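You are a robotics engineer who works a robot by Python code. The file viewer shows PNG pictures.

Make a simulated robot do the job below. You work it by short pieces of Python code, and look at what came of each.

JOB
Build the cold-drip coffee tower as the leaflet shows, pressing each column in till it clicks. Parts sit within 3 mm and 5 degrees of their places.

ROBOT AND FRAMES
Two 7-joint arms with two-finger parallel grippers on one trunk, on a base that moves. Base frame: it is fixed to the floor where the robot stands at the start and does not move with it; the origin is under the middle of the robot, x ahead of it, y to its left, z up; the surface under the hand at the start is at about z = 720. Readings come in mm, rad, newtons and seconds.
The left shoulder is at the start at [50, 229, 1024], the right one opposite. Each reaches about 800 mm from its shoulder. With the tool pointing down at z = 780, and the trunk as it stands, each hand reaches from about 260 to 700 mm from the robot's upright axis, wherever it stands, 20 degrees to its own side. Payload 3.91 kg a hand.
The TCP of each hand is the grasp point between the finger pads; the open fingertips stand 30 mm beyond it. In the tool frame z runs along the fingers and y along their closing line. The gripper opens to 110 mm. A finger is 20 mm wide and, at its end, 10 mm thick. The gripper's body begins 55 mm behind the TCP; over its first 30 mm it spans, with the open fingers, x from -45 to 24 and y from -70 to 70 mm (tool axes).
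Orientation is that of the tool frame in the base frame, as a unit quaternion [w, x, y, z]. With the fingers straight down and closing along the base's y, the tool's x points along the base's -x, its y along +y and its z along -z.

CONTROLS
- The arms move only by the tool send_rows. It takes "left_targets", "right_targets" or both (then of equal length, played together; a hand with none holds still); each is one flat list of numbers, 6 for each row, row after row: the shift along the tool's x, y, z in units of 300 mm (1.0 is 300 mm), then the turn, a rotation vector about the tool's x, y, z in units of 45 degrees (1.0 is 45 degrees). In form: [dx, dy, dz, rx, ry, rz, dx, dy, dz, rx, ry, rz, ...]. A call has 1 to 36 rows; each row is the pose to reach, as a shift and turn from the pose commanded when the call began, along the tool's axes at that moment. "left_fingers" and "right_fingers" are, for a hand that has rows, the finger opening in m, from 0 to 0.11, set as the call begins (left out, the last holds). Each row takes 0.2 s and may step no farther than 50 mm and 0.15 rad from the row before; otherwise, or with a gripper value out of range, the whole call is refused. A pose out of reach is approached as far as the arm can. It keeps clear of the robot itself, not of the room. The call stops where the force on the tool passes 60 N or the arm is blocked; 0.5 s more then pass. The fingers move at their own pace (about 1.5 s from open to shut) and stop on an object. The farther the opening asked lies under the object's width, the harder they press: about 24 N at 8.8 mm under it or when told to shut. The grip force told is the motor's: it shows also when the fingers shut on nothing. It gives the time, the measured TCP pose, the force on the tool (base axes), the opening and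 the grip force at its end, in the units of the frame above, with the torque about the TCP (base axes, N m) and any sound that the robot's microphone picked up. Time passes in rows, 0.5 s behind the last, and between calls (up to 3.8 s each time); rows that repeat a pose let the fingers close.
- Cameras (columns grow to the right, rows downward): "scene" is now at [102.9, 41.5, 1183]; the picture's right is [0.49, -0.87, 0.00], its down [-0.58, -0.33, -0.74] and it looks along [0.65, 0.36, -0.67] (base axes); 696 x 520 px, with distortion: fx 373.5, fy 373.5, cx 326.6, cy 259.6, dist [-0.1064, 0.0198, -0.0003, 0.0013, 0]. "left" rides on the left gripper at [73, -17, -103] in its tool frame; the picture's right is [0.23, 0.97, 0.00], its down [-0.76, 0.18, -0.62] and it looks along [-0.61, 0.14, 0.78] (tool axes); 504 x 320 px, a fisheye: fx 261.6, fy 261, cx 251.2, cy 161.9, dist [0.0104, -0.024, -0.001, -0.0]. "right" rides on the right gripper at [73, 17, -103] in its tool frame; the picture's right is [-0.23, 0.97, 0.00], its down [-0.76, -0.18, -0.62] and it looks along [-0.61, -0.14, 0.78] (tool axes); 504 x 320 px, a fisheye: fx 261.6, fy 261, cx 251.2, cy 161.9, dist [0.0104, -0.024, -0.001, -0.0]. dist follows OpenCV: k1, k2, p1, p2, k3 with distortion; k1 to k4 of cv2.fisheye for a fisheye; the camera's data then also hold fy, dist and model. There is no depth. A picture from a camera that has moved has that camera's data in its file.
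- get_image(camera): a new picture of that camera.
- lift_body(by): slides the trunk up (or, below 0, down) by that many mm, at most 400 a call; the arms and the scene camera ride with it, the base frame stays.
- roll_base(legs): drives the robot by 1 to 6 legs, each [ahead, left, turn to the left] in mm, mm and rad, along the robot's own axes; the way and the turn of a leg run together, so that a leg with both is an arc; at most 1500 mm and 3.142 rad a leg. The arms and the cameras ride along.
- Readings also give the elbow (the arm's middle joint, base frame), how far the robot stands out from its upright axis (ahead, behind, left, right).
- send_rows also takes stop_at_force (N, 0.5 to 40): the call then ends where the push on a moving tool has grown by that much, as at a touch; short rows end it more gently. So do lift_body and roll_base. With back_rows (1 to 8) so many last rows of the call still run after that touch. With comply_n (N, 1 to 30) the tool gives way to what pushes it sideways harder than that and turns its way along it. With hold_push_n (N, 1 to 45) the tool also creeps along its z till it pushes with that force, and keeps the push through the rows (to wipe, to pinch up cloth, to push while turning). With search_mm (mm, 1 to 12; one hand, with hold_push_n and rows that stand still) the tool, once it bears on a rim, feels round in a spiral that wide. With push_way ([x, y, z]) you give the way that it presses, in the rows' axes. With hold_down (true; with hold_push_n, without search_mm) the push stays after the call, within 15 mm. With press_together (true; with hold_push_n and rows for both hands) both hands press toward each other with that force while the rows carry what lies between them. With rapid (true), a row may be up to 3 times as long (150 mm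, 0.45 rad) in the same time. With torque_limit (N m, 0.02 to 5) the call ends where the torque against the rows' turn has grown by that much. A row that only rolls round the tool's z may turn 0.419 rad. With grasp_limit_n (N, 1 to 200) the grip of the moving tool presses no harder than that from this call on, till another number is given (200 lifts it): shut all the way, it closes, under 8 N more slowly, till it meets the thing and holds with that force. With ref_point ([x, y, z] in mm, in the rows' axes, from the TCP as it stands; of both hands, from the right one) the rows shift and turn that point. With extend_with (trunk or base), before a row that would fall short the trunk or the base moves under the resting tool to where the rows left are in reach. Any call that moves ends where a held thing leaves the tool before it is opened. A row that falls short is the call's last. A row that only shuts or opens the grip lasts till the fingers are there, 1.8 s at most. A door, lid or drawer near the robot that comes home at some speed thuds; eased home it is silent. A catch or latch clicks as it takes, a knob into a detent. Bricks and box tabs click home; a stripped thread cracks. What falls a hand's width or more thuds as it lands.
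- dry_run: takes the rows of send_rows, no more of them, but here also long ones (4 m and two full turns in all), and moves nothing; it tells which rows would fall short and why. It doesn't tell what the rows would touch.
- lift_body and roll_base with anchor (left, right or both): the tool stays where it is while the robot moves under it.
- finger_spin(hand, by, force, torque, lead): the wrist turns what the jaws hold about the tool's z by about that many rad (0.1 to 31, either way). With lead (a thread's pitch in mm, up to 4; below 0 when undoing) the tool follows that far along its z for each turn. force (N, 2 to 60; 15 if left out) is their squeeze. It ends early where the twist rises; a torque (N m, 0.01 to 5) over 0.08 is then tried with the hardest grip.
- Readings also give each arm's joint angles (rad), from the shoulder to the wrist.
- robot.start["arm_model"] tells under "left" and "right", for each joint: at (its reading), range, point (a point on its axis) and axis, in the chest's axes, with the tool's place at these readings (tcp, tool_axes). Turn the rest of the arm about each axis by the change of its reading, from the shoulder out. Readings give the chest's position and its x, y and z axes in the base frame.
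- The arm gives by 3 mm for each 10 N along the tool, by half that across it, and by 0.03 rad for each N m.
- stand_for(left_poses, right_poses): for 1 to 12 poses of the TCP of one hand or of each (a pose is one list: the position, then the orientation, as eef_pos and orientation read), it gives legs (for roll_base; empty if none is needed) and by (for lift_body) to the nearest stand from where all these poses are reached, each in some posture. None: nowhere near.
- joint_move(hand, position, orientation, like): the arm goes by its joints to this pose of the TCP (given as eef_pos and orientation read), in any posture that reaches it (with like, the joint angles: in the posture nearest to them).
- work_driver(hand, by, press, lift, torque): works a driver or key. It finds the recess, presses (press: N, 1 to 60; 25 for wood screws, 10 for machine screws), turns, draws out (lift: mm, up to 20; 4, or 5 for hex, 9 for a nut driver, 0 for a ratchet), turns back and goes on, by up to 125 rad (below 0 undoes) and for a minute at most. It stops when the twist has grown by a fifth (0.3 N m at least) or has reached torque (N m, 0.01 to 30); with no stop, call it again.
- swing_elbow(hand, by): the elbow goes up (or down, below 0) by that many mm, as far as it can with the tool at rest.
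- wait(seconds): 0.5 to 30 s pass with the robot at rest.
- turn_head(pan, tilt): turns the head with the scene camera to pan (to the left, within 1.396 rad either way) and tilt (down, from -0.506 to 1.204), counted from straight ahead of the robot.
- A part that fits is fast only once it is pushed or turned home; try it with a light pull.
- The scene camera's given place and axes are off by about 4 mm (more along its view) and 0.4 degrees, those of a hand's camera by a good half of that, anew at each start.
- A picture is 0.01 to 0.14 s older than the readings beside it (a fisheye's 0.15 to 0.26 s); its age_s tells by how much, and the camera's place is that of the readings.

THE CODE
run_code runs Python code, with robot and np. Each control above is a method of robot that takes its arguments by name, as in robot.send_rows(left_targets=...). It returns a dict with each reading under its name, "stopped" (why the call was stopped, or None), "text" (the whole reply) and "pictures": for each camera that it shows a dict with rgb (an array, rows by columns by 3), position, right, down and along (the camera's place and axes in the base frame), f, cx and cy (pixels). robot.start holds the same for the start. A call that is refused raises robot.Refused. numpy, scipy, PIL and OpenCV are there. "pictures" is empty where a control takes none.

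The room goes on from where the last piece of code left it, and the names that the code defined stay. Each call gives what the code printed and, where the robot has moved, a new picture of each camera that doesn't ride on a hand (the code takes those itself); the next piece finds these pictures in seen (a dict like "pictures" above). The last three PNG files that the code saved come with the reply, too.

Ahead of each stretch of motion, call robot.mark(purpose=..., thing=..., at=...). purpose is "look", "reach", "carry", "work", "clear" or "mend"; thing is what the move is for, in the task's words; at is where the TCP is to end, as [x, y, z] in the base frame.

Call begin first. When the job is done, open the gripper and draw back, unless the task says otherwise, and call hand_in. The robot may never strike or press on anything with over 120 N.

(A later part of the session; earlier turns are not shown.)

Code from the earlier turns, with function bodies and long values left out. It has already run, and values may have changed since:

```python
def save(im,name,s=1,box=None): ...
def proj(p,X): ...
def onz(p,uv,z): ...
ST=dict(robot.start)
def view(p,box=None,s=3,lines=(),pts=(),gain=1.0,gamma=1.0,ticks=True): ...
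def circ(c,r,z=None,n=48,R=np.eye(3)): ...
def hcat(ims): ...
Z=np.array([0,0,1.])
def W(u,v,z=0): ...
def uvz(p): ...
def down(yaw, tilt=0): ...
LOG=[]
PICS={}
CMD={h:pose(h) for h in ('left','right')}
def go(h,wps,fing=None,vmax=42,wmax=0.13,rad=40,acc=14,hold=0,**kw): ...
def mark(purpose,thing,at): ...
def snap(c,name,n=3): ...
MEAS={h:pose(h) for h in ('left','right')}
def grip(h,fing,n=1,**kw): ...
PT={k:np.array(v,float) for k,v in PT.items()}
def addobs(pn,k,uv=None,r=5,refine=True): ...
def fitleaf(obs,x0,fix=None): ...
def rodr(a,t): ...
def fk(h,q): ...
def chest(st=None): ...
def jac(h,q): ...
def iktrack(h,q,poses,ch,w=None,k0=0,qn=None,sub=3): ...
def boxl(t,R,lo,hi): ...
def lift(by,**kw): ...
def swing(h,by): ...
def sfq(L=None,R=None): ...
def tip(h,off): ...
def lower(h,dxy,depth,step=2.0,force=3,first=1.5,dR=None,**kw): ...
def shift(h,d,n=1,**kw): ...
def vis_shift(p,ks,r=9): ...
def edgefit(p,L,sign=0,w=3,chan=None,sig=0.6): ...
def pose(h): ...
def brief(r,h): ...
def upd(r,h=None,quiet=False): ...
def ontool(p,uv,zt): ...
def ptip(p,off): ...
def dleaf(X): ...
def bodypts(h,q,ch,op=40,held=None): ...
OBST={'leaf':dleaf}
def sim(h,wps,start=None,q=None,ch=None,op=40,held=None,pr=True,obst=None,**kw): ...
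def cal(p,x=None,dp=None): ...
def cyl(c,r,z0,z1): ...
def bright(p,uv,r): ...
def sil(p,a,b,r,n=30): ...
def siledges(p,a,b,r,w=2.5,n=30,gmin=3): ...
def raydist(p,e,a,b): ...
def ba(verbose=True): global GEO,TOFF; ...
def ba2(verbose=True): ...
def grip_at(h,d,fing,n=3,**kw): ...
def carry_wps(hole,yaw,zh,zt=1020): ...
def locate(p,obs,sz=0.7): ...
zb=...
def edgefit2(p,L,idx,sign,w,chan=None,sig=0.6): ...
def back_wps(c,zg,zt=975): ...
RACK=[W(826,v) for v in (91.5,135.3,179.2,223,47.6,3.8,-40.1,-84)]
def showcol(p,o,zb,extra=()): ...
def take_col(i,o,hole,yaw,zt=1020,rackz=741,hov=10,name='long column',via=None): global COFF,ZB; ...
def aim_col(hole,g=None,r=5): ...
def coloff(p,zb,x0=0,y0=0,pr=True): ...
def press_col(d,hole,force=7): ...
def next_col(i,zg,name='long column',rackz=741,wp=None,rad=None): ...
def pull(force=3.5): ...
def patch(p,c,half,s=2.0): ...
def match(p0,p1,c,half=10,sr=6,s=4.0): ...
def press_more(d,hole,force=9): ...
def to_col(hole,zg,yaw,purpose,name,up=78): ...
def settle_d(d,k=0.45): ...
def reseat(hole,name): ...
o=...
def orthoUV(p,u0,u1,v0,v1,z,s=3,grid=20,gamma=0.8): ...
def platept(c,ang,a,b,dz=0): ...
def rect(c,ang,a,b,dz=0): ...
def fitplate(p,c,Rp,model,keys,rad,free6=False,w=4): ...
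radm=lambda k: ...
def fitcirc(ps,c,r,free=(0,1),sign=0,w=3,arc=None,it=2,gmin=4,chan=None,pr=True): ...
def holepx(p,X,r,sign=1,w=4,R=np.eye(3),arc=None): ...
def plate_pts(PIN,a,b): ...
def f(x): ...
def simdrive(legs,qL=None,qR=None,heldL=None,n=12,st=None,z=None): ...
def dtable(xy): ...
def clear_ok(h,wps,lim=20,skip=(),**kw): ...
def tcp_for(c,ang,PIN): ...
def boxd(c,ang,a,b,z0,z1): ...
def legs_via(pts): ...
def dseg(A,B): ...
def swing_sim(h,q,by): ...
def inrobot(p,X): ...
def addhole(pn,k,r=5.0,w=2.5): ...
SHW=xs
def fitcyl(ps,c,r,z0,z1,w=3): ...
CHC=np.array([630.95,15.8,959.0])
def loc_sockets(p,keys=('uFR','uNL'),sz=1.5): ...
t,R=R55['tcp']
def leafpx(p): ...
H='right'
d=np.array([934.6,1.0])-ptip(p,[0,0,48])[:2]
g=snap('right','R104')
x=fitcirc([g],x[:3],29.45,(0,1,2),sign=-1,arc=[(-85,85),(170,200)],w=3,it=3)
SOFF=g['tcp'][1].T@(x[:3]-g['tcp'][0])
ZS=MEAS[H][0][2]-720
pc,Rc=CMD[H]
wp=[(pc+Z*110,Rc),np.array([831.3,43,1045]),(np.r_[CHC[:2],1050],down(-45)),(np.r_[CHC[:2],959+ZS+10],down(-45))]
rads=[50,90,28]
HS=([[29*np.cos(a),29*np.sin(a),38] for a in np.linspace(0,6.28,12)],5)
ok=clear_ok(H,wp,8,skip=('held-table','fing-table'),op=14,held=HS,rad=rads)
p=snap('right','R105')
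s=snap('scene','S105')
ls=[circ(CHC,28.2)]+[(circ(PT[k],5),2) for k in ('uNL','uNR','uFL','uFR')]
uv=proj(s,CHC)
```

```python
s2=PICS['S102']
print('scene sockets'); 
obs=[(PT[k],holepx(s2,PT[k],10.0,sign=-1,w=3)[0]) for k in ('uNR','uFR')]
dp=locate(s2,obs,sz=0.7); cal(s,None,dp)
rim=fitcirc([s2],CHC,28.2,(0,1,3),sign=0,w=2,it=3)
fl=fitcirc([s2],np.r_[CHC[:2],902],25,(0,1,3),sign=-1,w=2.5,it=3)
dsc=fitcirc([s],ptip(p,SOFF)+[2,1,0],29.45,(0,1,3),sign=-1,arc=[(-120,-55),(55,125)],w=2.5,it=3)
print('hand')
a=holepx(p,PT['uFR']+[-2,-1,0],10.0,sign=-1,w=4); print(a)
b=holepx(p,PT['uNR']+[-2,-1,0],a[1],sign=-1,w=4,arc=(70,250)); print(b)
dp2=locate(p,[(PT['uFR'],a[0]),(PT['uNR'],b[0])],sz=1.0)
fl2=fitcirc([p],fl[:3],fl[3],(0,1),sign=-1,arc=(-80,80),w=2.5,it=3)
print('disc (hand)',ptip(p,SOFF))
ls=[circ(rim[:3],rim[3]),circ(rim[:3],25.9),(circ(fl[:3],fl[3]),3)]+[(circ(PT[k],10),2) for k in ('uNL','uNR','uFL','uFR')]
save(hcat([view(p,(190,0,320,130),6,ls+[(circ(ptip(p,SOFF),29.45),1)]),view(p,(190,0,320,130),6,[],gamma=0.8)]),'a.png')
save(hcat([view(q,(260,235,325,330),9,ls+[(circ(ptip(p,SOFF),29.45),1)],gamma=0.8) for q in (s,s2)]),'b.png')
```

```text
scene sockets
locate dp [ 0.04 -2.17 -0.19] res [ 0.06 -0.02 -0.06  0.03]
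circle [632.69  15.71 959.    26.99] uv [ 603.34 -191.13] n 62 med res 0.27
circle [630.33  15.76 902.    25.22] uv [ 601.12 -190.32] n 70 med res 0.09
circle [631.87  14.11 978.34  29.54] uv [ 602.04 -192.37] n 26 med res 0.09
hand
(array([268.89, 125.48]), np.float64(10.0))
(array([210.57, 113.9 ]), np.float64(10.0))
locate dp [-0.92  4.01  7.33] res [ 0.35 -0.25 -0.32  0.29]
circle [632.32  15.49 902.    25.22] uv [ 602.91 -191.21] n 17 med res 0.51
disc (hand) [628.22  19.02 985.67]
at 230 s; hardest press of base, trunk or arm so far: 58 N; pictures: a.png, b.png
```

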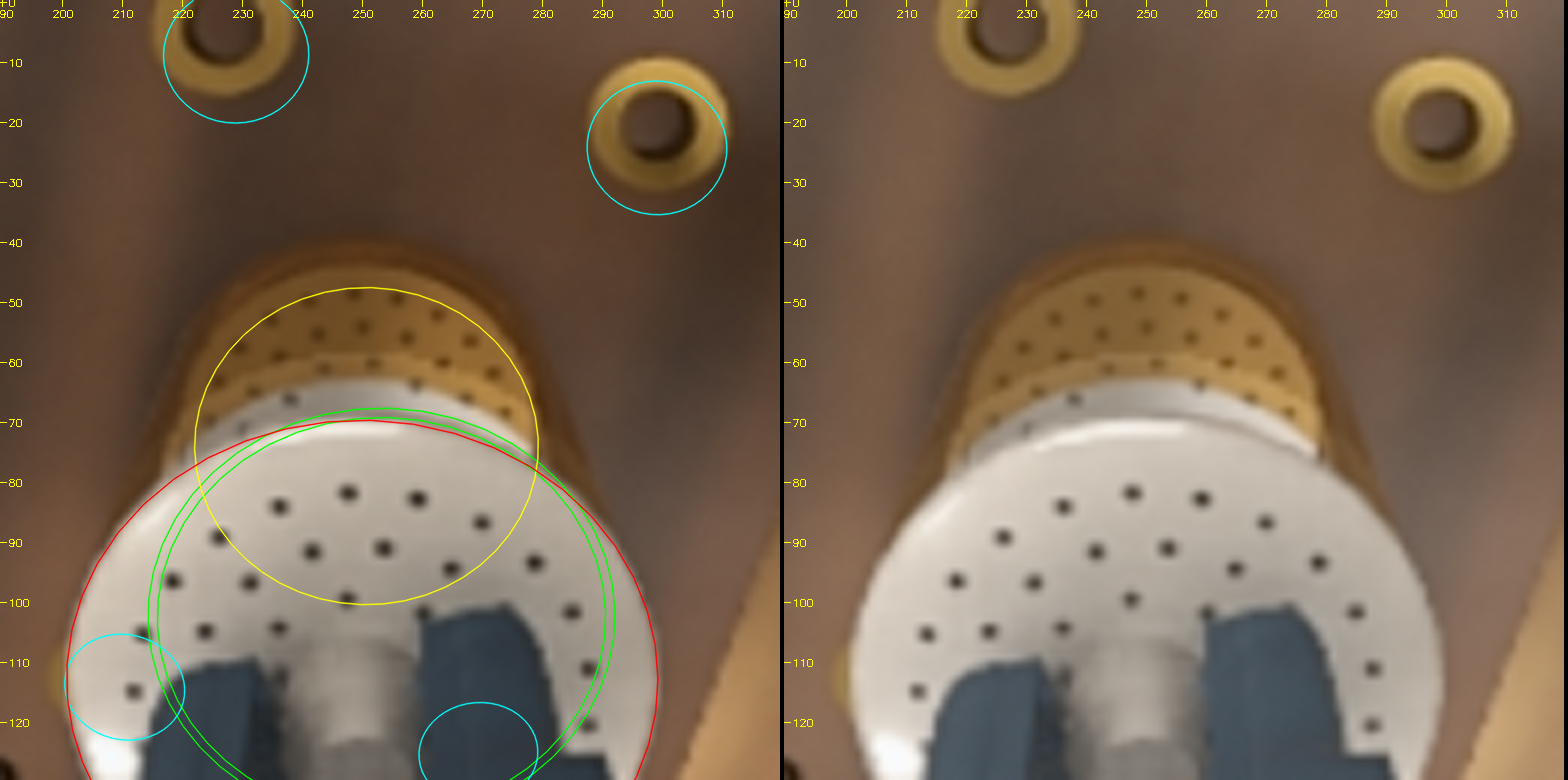

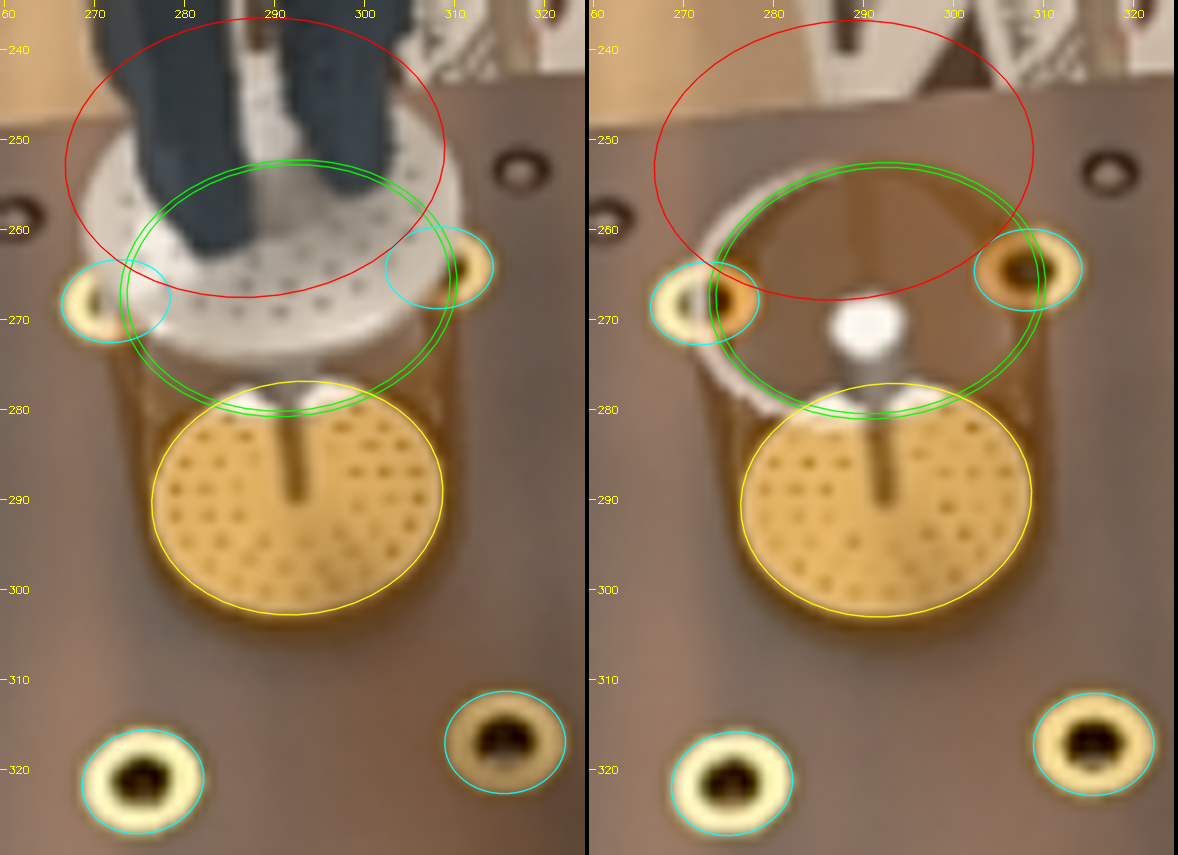

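```python
cal(p,None,np.zeros(3))
for k in ('uNL','uNR','uFL','uFR'): print(k,proj(p,PT[k]))
ka=min(('uNL','uFL'),key=lambda k:abs(proj(p,PT[k])[0]-301)); kb='uNL' if ka=='uFL' else 'uFL'
a=holepx(p,onz(p,(299.3,20),896),10.0,sign=-1,w=2.5); print(a)
b=holepx(p,onz(p,(226.7,3.5),896),a[1],sign=-1,w=2.5,arc=(90,270)); print(b)
dp2=locate(p,[(PT[ka],a[0]),(PT[kb],b[0])],sz=1.0)
fl2=fitcirc([p],fl[:3],fl[3],(0,1),sign=-1,arc=(-80,80),w=2.5,it=3)
rim2=fitcirc([p],CHC,25.9,(0,1),sign=-1,chan=(0,0,1),arc=(-55,55),w=3,it=3)
print('disc (hand)',ptip(p,SOFF))
rim=fitcirc([s2],CHC,28.2,(0,1),sign=-1,arc=(-170,0),w=1.5,it=3)
ls=[circ(rim2[:3],28.2),circ(rim2[:3],25.9),(circ(fl2[:3],fl[3]),3)]+[(circ(PT[k],10),2) for k in ('uNL','uNR','uFL','uFR')]
save(hcat([view(p,(190,0,320,130),6,ls+[(circ(ptip(p,SOFF),29.45),1)])]),'a.png')
save(hcat([view(q,(260,235,325,330),9,ls+[(circ(ptip(p,SOFF),29.45),1)],gamma=0.8) for q in (s,s2)]),'b.png')
```

```text
uNL [229.62   4.89]
uNR [210.25 114.25]
uFL [302.41  21.19]
uFR [271.16 125.67]
(array([299.36,  20.26]), np.float64(9.516291799498271))
(array([226.83,   4.1 ]), np.float64(9.516291799498271))
locate dp [2.31 0.72 0.91] res [ 0.09 -0.1  -0.07  0.11]
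circle [630.18  15.92 902.    25.22] uv [ 601.03 -190.11] n 32 med res 0.19
circle [630.48  16.47 959.    25.9 ] uv [ 601.49 -189.69] n 21 med res 0.13
disc (hand) [631.45  15.73 979.25]
circle [630.29  14.84 959.    28.2 ] uv [ 600.78 -191.17] n 32 med res 0.15
at 230 s; hardest press of base, trunk or arm so far: 58 N; pictures: a.png, b.png
```

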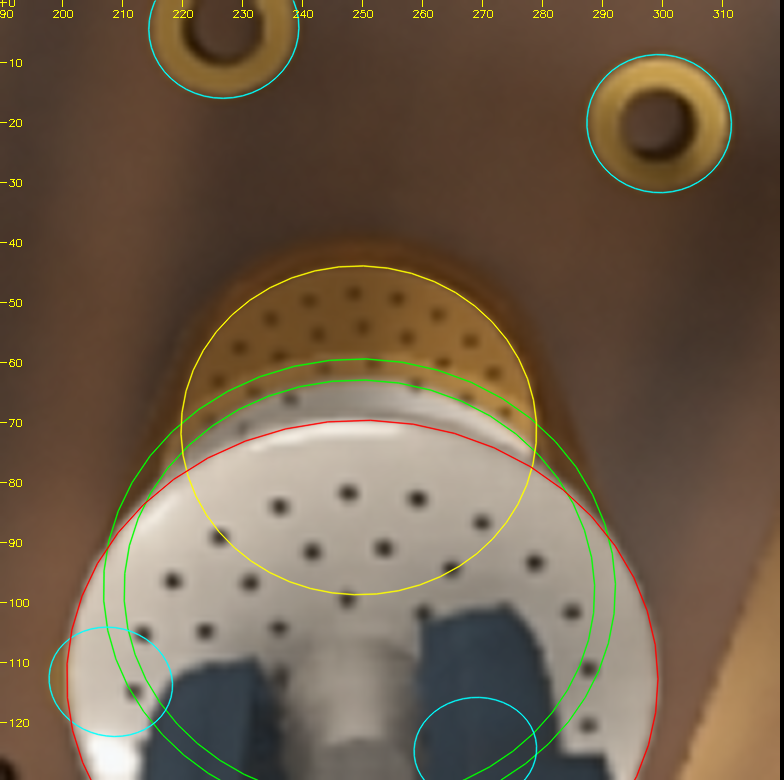

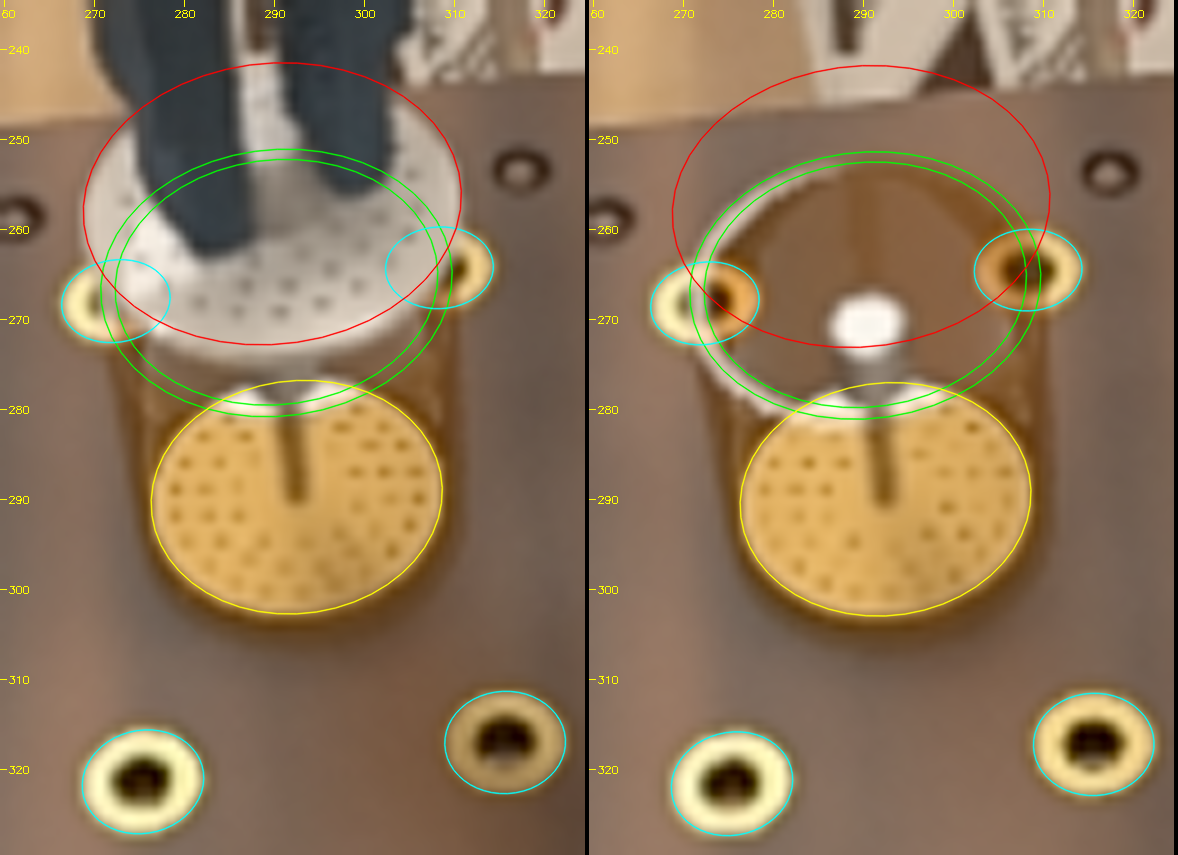

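```python
z0=MEAS[H][0][2]
r=lower(H,[-1.2,0.45],22,step=2.3,force=3,first=2)
print('went down',z0-MEAS[H][0][2])
p=snap('right','R106'); s=snap('scene','S106')
def loc_scene(s,keys=('uNR','uFR')): return locate(s,[(PT[k],holepx(s,PT[k],9.6,sign=-1,w=3)[0]) for k in keys],sz=0.7)
loc_scene(s)
cal(p,None,dp2)
print(ptip(p,SOFF))
ls=[circ([630.3,15.9,958.5],28.2),(circ(ptip(p,SOFF),29.45),1)]
save(hcat([view(p,(170,0,330,170),5,ls),view(s,(260,235,325,330),9,ls,gamma=0.8)]),'a.png')
```

```text
clock: 232.2 | force: [0.2, 0.8, 0.0] | torque: [0.01, -0.02, -0.03] | opening: 14.0 | finger_force: 23.5 | joint angles: [1.297, 0.997, -1.389, 2.044, -1.721, 1.592, 1.131] | stopped in row 9 (right hand): the force on the tool changed by as much as was asked; the commanded pose now lies on the row's line, as far along as the tool got | elbow [ 902. -203. 1180.] | chest z 1229.5
   TCP [628.86  17.69 997.18] uvz [ 600.36 -188.01  997.18] lean [-0.   -0.23] yaw -45.2 meas-cmd [-0.54  1.47  6.53] [-0.17 -0.   -0.15]
went down 15.752773599084549
locate dp [-0.06 -2.18 -0.19] res [ 0.07  0.02 -0.07 -0.01]
[630.82  17.74 962.84]
at 232 s; hardest press of base, trunk or arm so far: 58 N; pictures: scene, a.png
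```

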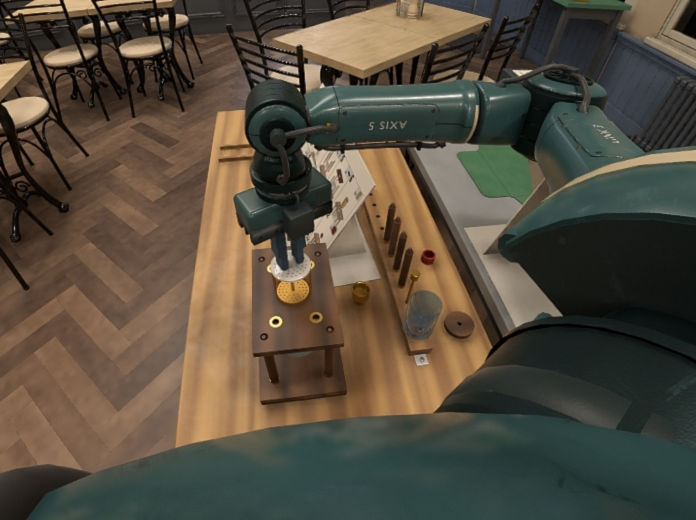

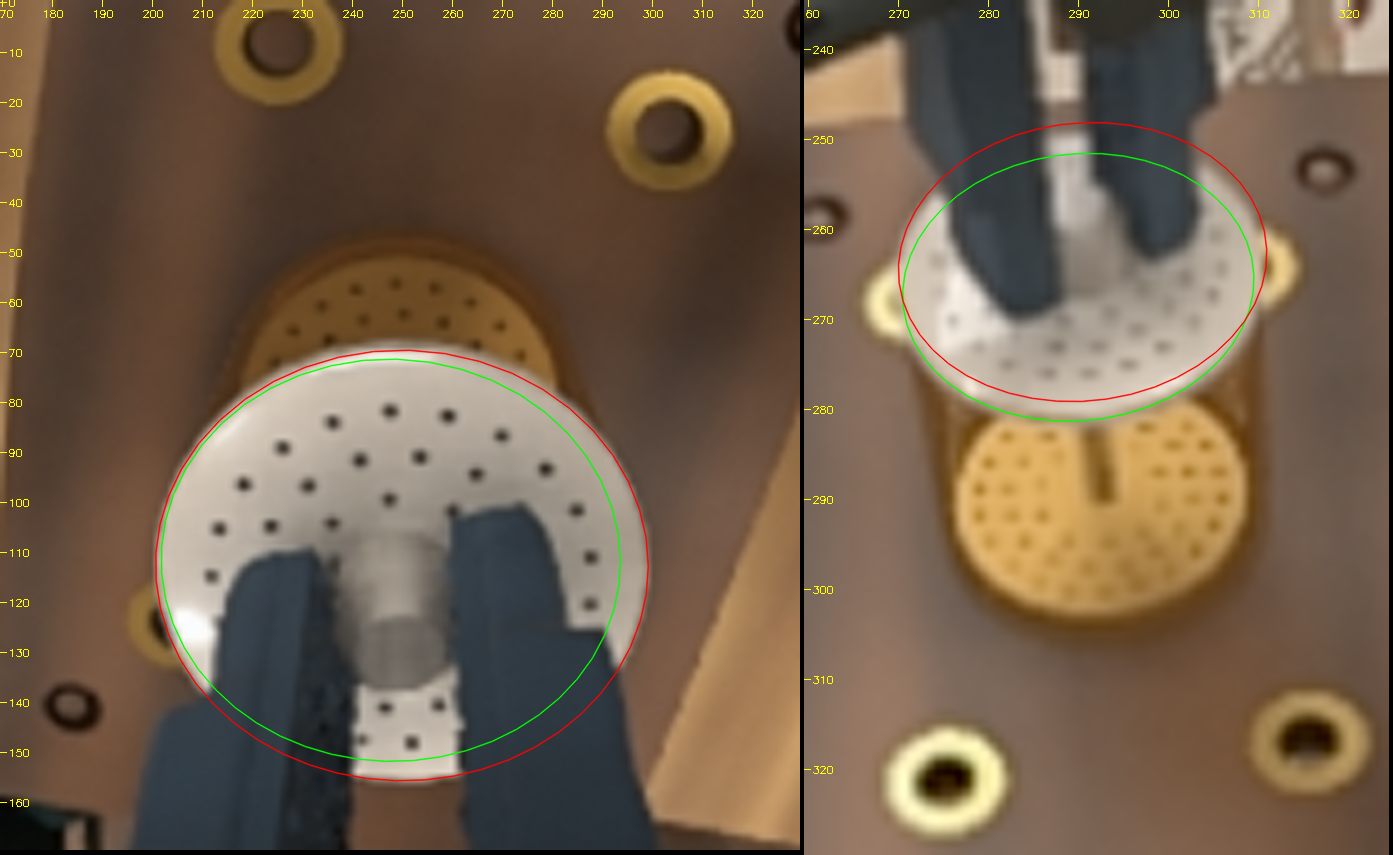

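```python
a=holepx(p,onz(p,(303.3,25.5),896),9.6,sign=-1,w=2.5); b=holepx(p,onz(p,(225,7.5),896),9.5,sign=-1,w=2.5,arc=(70,290))
locate(p,[(PT['uFL'],a[0]),(PT['uNL'],b[0])],sz=1.0); print('disc',ptip(p,SOFF))
x=fitcirc([p],ptip(p,SOFF),29.45,(0,1,2),sign=-1,arc=[(-85,85),(170,200)],w=3,it=3)
x=fitcirc([s],ptip(p,SOFF)-Z*1,29.45,(0,1),sign=-1,arc=[(-120,120)],w=3,it=3)
fl2=fitcirc([p],fl[:3],fl[3],(0,1),sign=-1,arc=(-80,80),w=2.5,it=3)
ls=[]
for i in range(4,8):
    c=RACK[i]; ls+=[circ(c+Z*741,7.5),circ(c+Z*843,7.5),(circ(c+Z*856,2),1)]
save(hcat([view(s,(375,195,445,310),10,ls,gamma=0.7),view(s,(375,195,445,310),10,[],gamma=0.7)]),'a.png')
```

```text
locate dp [ 1.73  0.29 -0.15] res [-0.01  0.    0.01 -0.  ]
disc [630.25  17.31 961.79]
circle [630.07  17.59 961.79  29.45] uv [ 601.47 -188.49] n 39 med res 0.24
circle [630.56  16.13 960.79  29.45] uv [ 601.46 -190.03] n 43 med res 0.28
circle [630.22  16.15 902.    25.22] uv [ 601.15 -189.91] n 31 med res 0.1
at 232 s; hardest press of base, trunk or arm so far: 58 N; pictures: a.png
```

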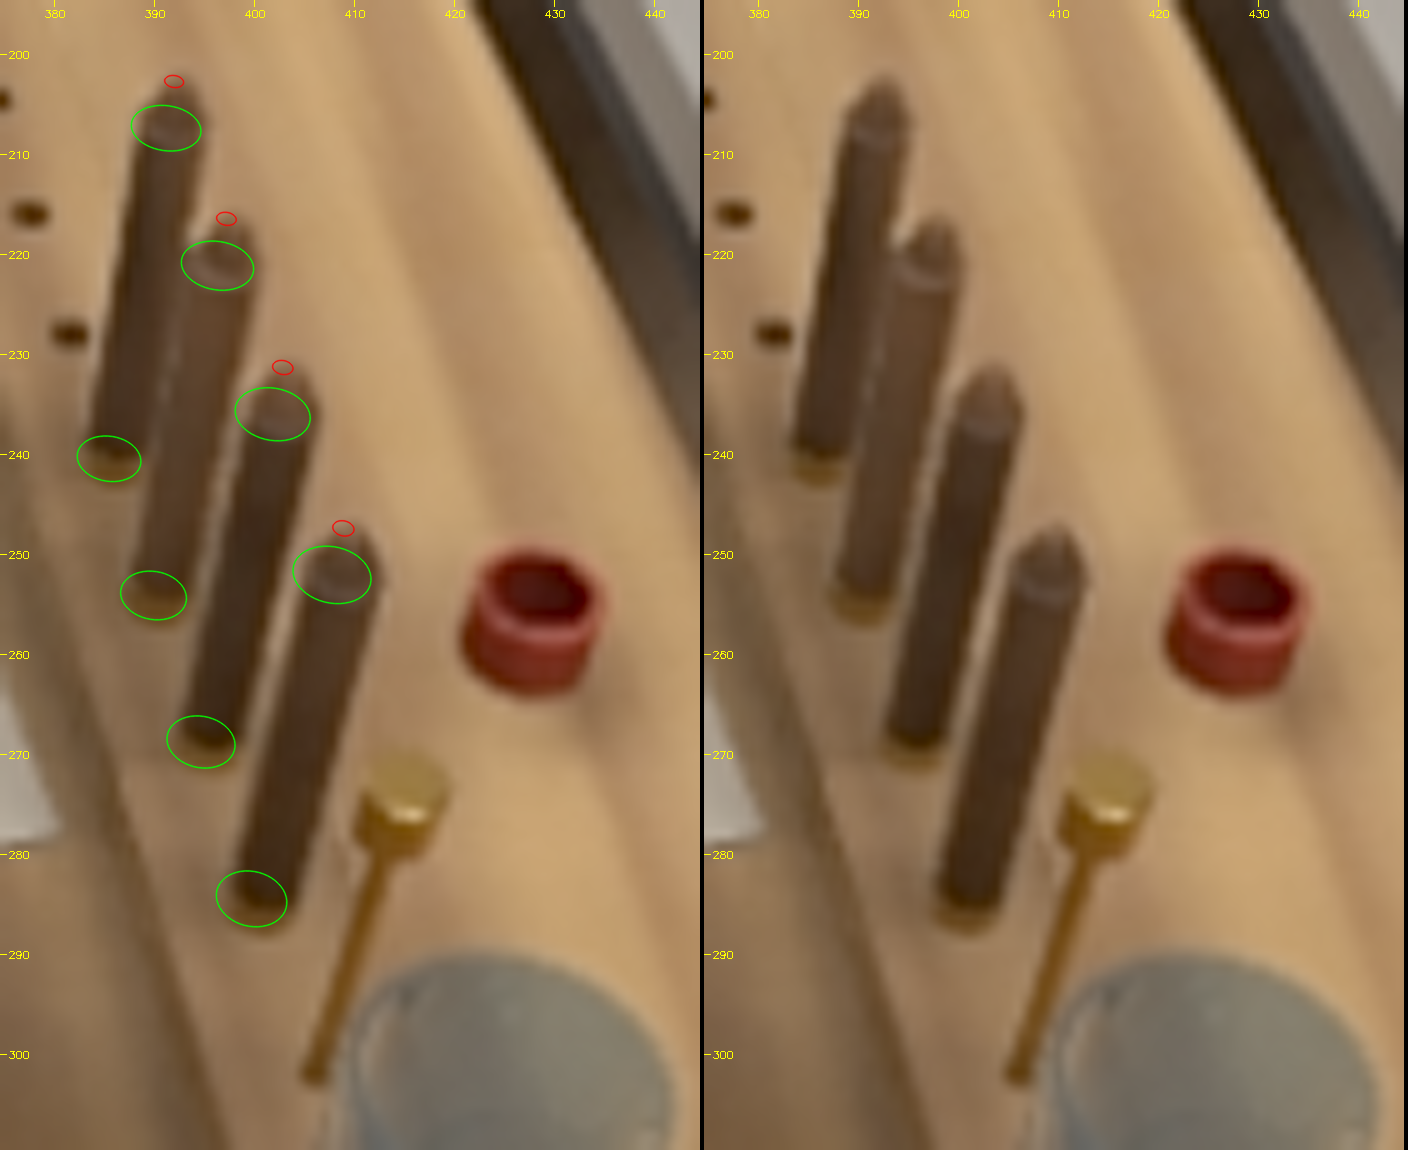

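```python
print(len(LOG), LOG[-1].keys())
for i,l in enumerate(LOG):
    t=l.get('text','')
    if 'heard' in t or (i>0 and 'heard' in LOG[i-1].get('text','')):
        h=l['cmd'][0] if 'cmd' in l else None
        j=t.find('heard')
        print(i,l.get('clock'),h,np.round(l['cmd'][2][0],1) if h else '', l.get(h+'_force') if h else '', '|',t[j:j+80].replace('\n',' ') if j>=0 else '', '|',(l.get('stopped') or '')[:60])
```

```text
101 dict_keys(['stopped', 'text', 'clock', 'left_eef_pos', 'left_orientation', 'left_force', 'left_torque', 'left_opening', 'left_finger_force', 'left_joint angles', 'left_elbow', 'right_eef_pos', 'right_orientation', 'right_force', 'right_torque', 'right_opening', 'right_finger_force', 'right_joint angles', 'right_elbow', "right joints allow a turn about the tool's z of", 'trunk travel left (down, up)', 'robot x, y, heading', 'stands out', 'chest position', 'chest axes', 'head pan, tilt', 'hardest press of base, trunk or arm so far', 'stops so far', 'stopped in row 9 (right hand)', 'cmd'])
28 64.9 left [611.6 -69.7 859.4] [3.6, -3.5, -0.6] | heard: snap hardest press of base, trunk or arm so far: 58 N stops so far: 2 sto | stopped in row 12 (left hand): the force on the tool changed
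29 65.6 left [611.4 -69.7 859.4] [6.0, -4.6, -4.3] |  | 
34 80.0 left [698.3 -38.4 858.2] [-0.4, 1.5, 0.9] | heard: snap hardest press of base, trunk or arm so far: 58 N stops so far: 2 sto | stopped in row 12 (left hand): the force on the tool changed
35 80.7 left [698.1 -38.4 858.3] [3.1, 0.6, -2.0] |  | 
40 94.9 left [561.4  72.5 859.3] [0.1, 1.2, 0.4] | heard: snap hardest press of base, trunk or arm so far: 58 N stops so far: 2 sto | stopped in row 13 (left hand): the force on the tool changed
41 96.3 left [560.6  72.2 862.1] [-0.4, -1.2, -0.7] | heard: pop hardest press of base, trunk or arm so far: 58 N stops so far: 2 | 
42 97.4 left [560.   72.7 863.2] [-0.2, 0.7, 0.3] |  | 
47 112.6 left [649.6 103.2 859.1] [-0.1, 0.7, 0.0] | heard: snap hardest press of base, trunk or arm so far: 58 N stops so far: 2 sto | stopped in row 9 (left hand): the force on the tool changed 
48 114.1 left [649.7 103.3 859.1] [-0.7, -0.8, -0.4] |  | stopped in row 5 (left hand): the force on the tool changed 
53 122.3 left [559.2  71.6 858.2] [0.0, 0.1, 0.3] | heard: snap hardest press of base, trunk or arm so far: 58 N stops so far: 2 sto | stopped in row 12 (left hand): the force on the tool changed
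54 123.7 left [559.3  71.6 858.2] [1.2, -1.1, -0.8] |  | stopped in row 4 (left hand): the force on the tool changed
at 232 s; hardest press of base, trunk or arm so far: 58 N; pictures: none, as the robot has not moved
```

```python
OBST['chamber']=cyl([630.3,16],29.5,896,962); OBST['knob']=cyl([630.3,16],7,960,978)
for i in range(4,8): print(uvz(RACK[i]))
RR=down(-161); YT=-71; ZG=830
def r_back(c,zg,up=80):
    p,R=CMD[H]
    return [(p+Z*(up-22),R),np.r_[p[:2],p[2]+up+10],W(805,-140,1050),(np.r_[c[:2],960],RR),(np.r_[c[:2],zg],RR)]
RADB2=[0,28,90,45]
def r_carry(hole,zh,start=None,zt=1098):
    p,R=CMD[H] if start is None else start
    return [(p+Z*40,R),np.r_[p[:2],1030],W(800,-135,zt),(np.r_[hole[:2],zt],down(YT)),(np.r_[hole[:2],zh],down(YT))]
RADS2=[0,50,90,35]
HC=lambda zb:([[0,0,z] for z in np.linspace(0,zb+10,12)],7.5)
wp=r_back(RACK[7],ZG,up=45)
print(clear_ok(H,wp,10,skip=('chamber','knob','rack7'),op=28,rad=RADB2))
e,q=sim(H,wp,op=28,rad=RADB2)
wp2=r_carry(PT['uNL'],896+89+26,start=e)
e,q=sim(H,wp2+[wp2[-1][0]-Z*26],start=e,q=q,op=15,held=HC(89),rad=RADS2+[0])
for i in (6,5,4):
    p_,R_=e
    wp3=[(p_+Z*58,R_),np.r_[p_[:2],p_[2]+90],W(805,-140,1050),(np.r_[RACK[i][:2],960],RR),(np.r_[RACK[i][:2],ZG],RR)]
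    e2,q2=sim(H,wp3,start=e,q=q,op=28,rad=RADB2)
    wp2=r_carry(PT[{6:'uNR',5:'uFL',4:'uFR'}[i]],896+89+26,start=e2)
    e,q=sim(H,wp2+[wp2[-1][0]-Z*26],start=e2,q=q2,op=15,held=HC(89),rad=RADS2+[0])
```

```text
[826.   47.6   0. ]
[826.    3.8   0. ]
[826.  -40.1   0. ]
[826. -84.   0.]
dry 22 every row is in reach
   clearance [('fing-rack6', (4, 19)), ('fing-needle', (10, 19)), ('body-leaf', (25, 18)), ('body-rack6', (27, 21))] joint margin [1.58 0.97 0.98 0.39 1.14 0.31 0.6 ]
False
22 rows; q [ 1.    1.35 -1.58  1.59 -1.72  1.01  2.4 ] margin [1.58 0.97 0.98 0.39 1.14 0.31 0.6 ] err 0.0 elbow [ 999. -269. 1182.] 
     {'wrist-leaf': (44, 21), 'neck-leaf': (41, 21), 'body-leaf': (25, 18), 'body-reserv': (42, 21), 'body-rack5': (36, 21), 'body-rack6': (27, 21), 'body-rack7': (27, 21), 'fing-needle': (10, 19), 'fing-rack6': (4, 19), 'fing-rack7': (2, 19), 'fing-chamber': (10, 0), 'fing-knob': (4, 0)}
19 rows; q [ 1.29  0.87 -1.37  1.79 -1.75  1.59  1.45] margin [1.49 0.99 0.99 0.49 1.11 0.2  0.6 ] err 0.0 elbow [ 866. -193. 1173.] 
     {'neck-leaf': (41, 0), 'body-leaf': (15, 3), 'body-rack5': (43, 0), 'body-rack6': (35, 0), 'body-rack7': (35, 0), 'fing-needle': (17, 1), 'fing-rack6': (11, 1), 'fing-rack7': (-4, 1), 'fing-chamber': (15, 18), 'fing-knob': (37, 17), 'held-needle': (35, 3), 'held-rack6': (29, 3), 'held-rack7': (-15, 0), 'held-tower1': (-18, 18), 'held-chamber': (24, 15), 'held-table': (11, 0), 'held-knob': (44, 13)}
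20 rows; q [ 0.99  1.25 -1.5   1.38 -1.67  1.06  2.27] margin [1.53 1.   1.07 0.46 1.12 0.25 0.7 ] err 0.0 elbow [ 978. -253. 1167.] 
     {'fore2-leaf': (44, 19), 'wrist-leaf': (28, 19), 'neck-leaf': (33, 19), 'body-leaf': (25, 15), 'body-rack4': (36, 19), 'body-rack5': (27, 19), 'body-rack6': (27, 19), 'body-rack7': (27, 19), 'fing-rack5': (4, 17), 'fing-rack6': (2, 17), 'fing-rack7': (4, 17), 'fing-chamber': (15, 0), 'fing-knob': (36, 0)}
19 rows; q [ 1.26  0.88 -1.41  2.14 -1.78  1.61  1.79] margin [1.5  1.02 1.07 0.33 1.08 0.2  0.72] err 0.0 elbow [ 869. -195. 1167.] 
     {'wrist-leaf': (33, 0), 'neck-leaf': (34, 1), 'body-leaf': (21, 3), 'body-rack4': (43, 0), 'body-rack5': (35, 0), 'body-rack6': (35, 0), 'body-rack7': (35, 0), 'fing-rack5': (11, 1), 'fing-rack6': (-4, 1), 'fing-rack7': (11, 1), 'fing-chamber': (13, 18), 'fing-knob': (35, 17), 'held-rack5': (29, 3), 'held-rack6': (-15, 0), 'held-rack7': (29, 3), 'held-tower1': (-18, 18), 'held-chamber': (22, 18), 'held-table': (12, 0), 'held-knob': (27, 13)}
20 rows; q [ 1.    1.14 -1.44  1.14 -1.63  1.12  2.12] margin [1.55 1.01 1.13 0.31 1.1  0.24 0.82] err 0.0 elbow [ 950. -237. 1151.] 
     {'wrist-leaf': (30, 19), 'neck-leaf': (37, 19), 'body-leaf': (25, 15), 'body-rack4': (27, 19), 'body-rack5': (27, 19), 'body-rack6': (27, 19), 'body-rack7': (36, 19), 'fing-leaf': (41, 12), 'fing-rack4': (4, 17), 'fing-rack5': (2, 17), 'fing-rack6': (4, 17), 'fing-chamber': (13, 0), 'fing-knob': (34, 0)}
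19 rows; q [ 1.26  1.06 -1.36  1.91 -1.73  1.56  1.38] margin [1.52 1.05 1.13 0.5  1.13 0.21 0.86] err 0.0 elbow [ 922. -213. 1182.] 
     {'wrist-leaf': (34, 0), 'neck-leaf': (38, 1), 'body-leaf': (23, 3), 'body-rack4': (35, 0), 'body-rack5': (35, 0), 'body-rack6': (35, 0), 'body-rack7': (43, 0), 'fing-rack4': (11, 1), 'fing-rack5': (-4, 1), 'fing-rack6': (11, 1), 'fing-chamber': (15, 18), 'fing-knob': (38, 18), 'held-rack4': (29, 3), 'held-rack5': (-15, 0), 'held-rack6': (29, 3), 'held-tower1': (-18, 18), 'held-chamber': (24, 15), 'held-table': (11, 0)}
20 rows; q [ 1.03  0.98 -1.38  0.82 -1.61  1.18  1.94] margin [1.56 1.04 1.18 0.47 1.14 0.26 0.94] err 0.0 elbow [ 907. -218. 1136.] 
     {'wrist-leaf': (32, 19), 'neck-leaf': (41, 19), 'body-leaf': (28, 15), 'body-rack4': (27, 19), 'body-rack5': (27, 19), 'body-rack6': (36, 19), 'fing-leaf': (36, 10), 'fing-rack4': (2, 17), 'fing-rack5': (4, 17), 'fing-chamber': (15, 0), 'fing-knob': (36, 0)}
19 rows; q [ 1.25  1.1  -1.42  2.27 -1.77  1.56  1.71] margin [1.5  1.05 1.15 0.22 1.09 0.23 1.02] err 0.0 elbow [ 931. -218. 1182.] 
     {'wrist-leaf': (37, 0), 'neck-leaf': (42, 1), 'body-leaf': (29, 3), 'body-rack4': (36, 0), 'body-rack5': (36, 0), 'body-rack6': (43, 0), 'fing-rack4': (-4, 1), 'fing-rack5': (11, 1), 'fing-chamber': (13, 18), 'fing-knob': (35, 17), 'held-rack4': (-15, 0), 'held-rack5': (29, 3), 'held-tower1': (-18, 18), 'held-chamber': (22, 15), 'held-table': (12, 0)}
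at 232 s; hardest press of base, trunk or arm so far: 58 N; pictures: scene
```

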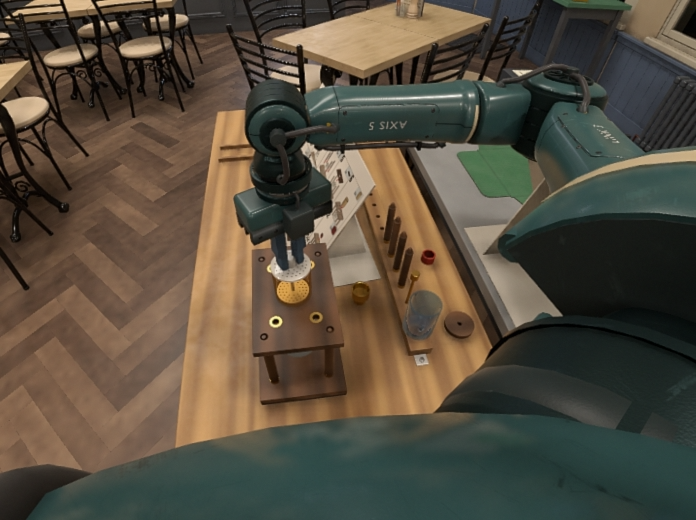

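```python
s=PICS['S102']
save(view(s,(255,70,450,300),5,[np.linspace(W(754,-49,983),W(716,370,983),10)],gamma=0.8),'a.png')
s=PICS['S106']; B=bodypts(H,ST['right_joint angles'],chest(),14,None)
im=view(s,(210,70,360,300),5,[],pts=[x for k in ('body','cam') if k in B for x in B[k][0]],gamma=0.6); save(im,'b.png')
```

```text
at 232 s; hardest press of base, trunk or arm so far: 58 N; pictures: a.png, b.png
```

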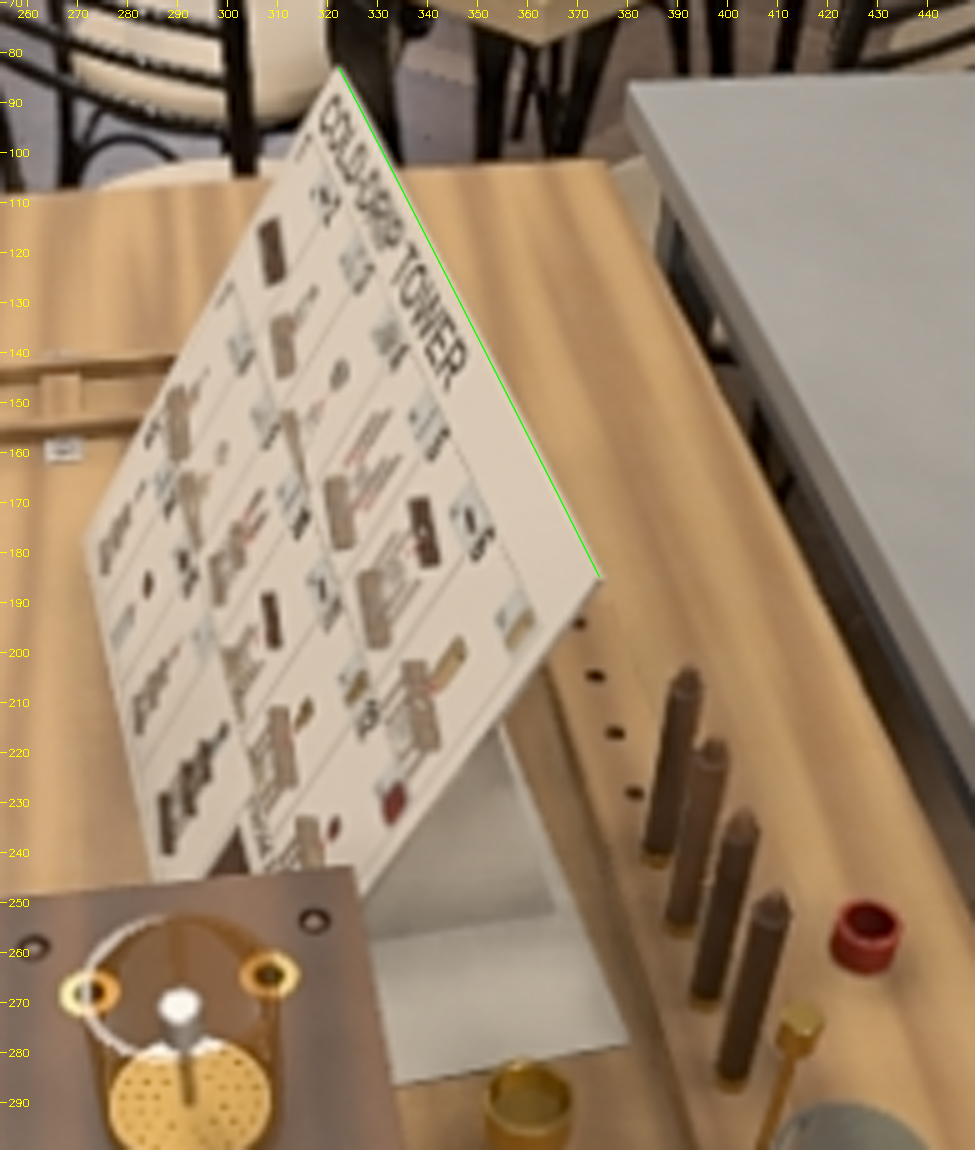

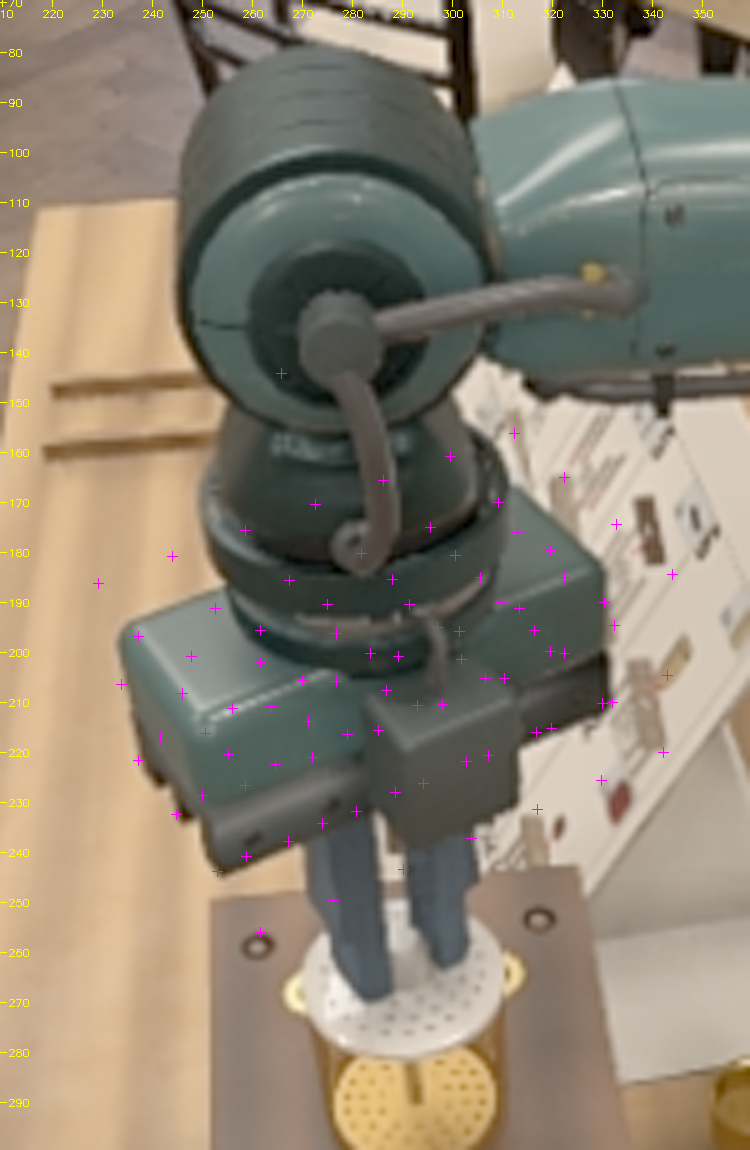

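```python
def r_back(c,zg,up=80):
    p,R=CMD[H]
    return [(p+Z*(up-22),R),np.r_[p[:2],p[2]+up+10],W(815,-145,1050),(np.r_[c[:2],975],RR),(np.r_[c[:2],zg],RR)]
def r_carry(hole,zh,start=None,zt=1098):
    p,R=CMD[H] if start is None else start
    return [(p+Z*105,R),np.r_[p[:2],1035],W(800,-135,zt),(np.r_[hole[:2],zt],down(YT)),(np.r_[hole[:2],zh],down(YT))]
wp=r_back(RACK[7],880,up=45)
assert clear_ok(H,wp,8,skip=('chamber','knob','rack7'),op=28,rad=RADB2)
mark('clear','shower disc',MEAS[H][0]+Z*45)
r=grip(H,28); assert ST['right_opening']>22
mark('reach','short column',RACK[7]+Z*ZG)
r=go(H,wp,rad=RADB2,hold=1)
p=snap('right','R107'); s=snap('scene','S107'); zb=MEAS[H][0][2]-741
o=coloff(p,zb); t,R=p['tcp']
save(view(p,(170,20,330,170),6,[circ(t+R@[o[0],o[1],z],7.5,R=R) for z in (zb,zb-102)],gamma=0.7),'a.png')
loc_scene(s); x=fitcirc([s],[630.3,16,961],29.45,(0,1),sign=-1,w=3,it=3)
save(view(s,(250,230,335,335),8,[circ(x[:3],x[3])],gamma=0.8),'b.png')
```

```text
dry 22 every row is in reach
   clearance [('fing-rack6', (4, 21)), ('fing-needle', (17, 21)), ('body-leaf', (25, 19)), ('neck-leaf', (42, 21))] joint margin [1.58 0.94 1.03 0.38 1.16 0.31 0.6 ]
Traceback (most recent call last):
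  File "code108", line 8, in <module>
    assert clear_ok(H,wp,8,skip=('chamber','knob','rack7'),op=28,rad=RADB2)
           ~~~~~~~~^^^^^^^^^^^^^^^^^^^^^^^^^^^^^^^^^^^^^^^^^^^^^^^^^^^^^^^^
AssertionError
at 232 s; hardest press of base, trunk or arm so far: 58 N; pictures: scene
```

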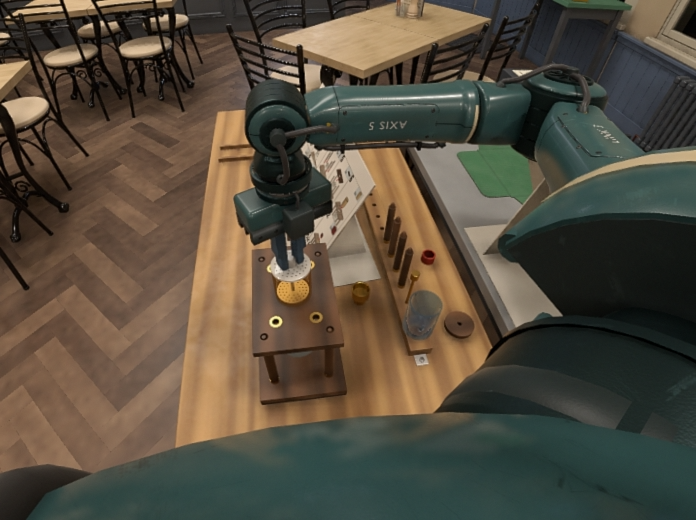

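```python
mark('clear','shower disc',MEAS[H][0]+Z*45)
r=grip(H,27); assert ST['right_opening']>22
mark('reach','short column',RACK[7]+Z*ZG)
r=go(H,wp,rad=RADB2,hold=1)
p=snap('right','R107'); s=snap('scene','S107'); zb=MEAS[H][0][2]-741
o=coloff(p,zb); t,R=p['tcp']
save(view(p,(170,20,330,170),6,[circ(t+R@[o[0],o[1],z],7.5,R=R) for z in (zb,zb-102)],gamma=0.7),'a.png')
loc_scene(s); x=fitcirc([s],[630.3,16,961],29.45,(0,1),sign=-1,w=3,it=3)
save(view(s,(250,230,335,335),8,[circ(x[:3],x[3])],gamma=0.8),'b.png')
```

```text
clock: 233.2 | force: [-0.1, -0.2, -0.1] | mean force: [0.14, -0.03, -0.03] | torque: [0.01, 0.01, -0.04] | opening: 27.0 | finger_force: 0.1 | joint angles: [1.297, 0.997, -1.389, 2.044, -1.721, 1.592, 1.131] | elbow [ 902. -203. 1180.] | chest z 1229.5
   TCP [628.81  17.69 997.18] uvz [ 600.31 -188.    997.18] lean [ 0.   -0.23] yaw -45.2 meas-cmd [-0.05 -0.    0.  ] [-0. -0. -0.]
clock: 238.0 | force: [-0.5, 0.8, 0.2] | torque: [-0.04, 0.0, -0.01] | opening: 27.0 | finger_force: 0.1 | joint angles: [0.986, 1.431, -1.433, 1.688, -1.712, 1.145, 2.402] | elbow [1017. -284. 1199.] | chest z 1229.5
   TCP [808.65 190.15 880.91] uvz [826.5  -83.47 880.91] lean [0.2  0.11] yaw -161.1 meas-cmd [0.3  0.66 0.91] [ 0.11 -0.2  -0.08]
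coloff [-0.45  0.37] med res 0.15 84
locate dp [ 0.01 -2.21 -0.22] res [ 0.08  0.02 -0.08 -0.  ]
circle [630.61  16.42 961.    29.45] uv [ 601.6  -189.78] n 69 med res 0.11
at 238 s; hardest press of base, trunk or arm so far: 58 N; pictures: scene, a.png, b.png
```

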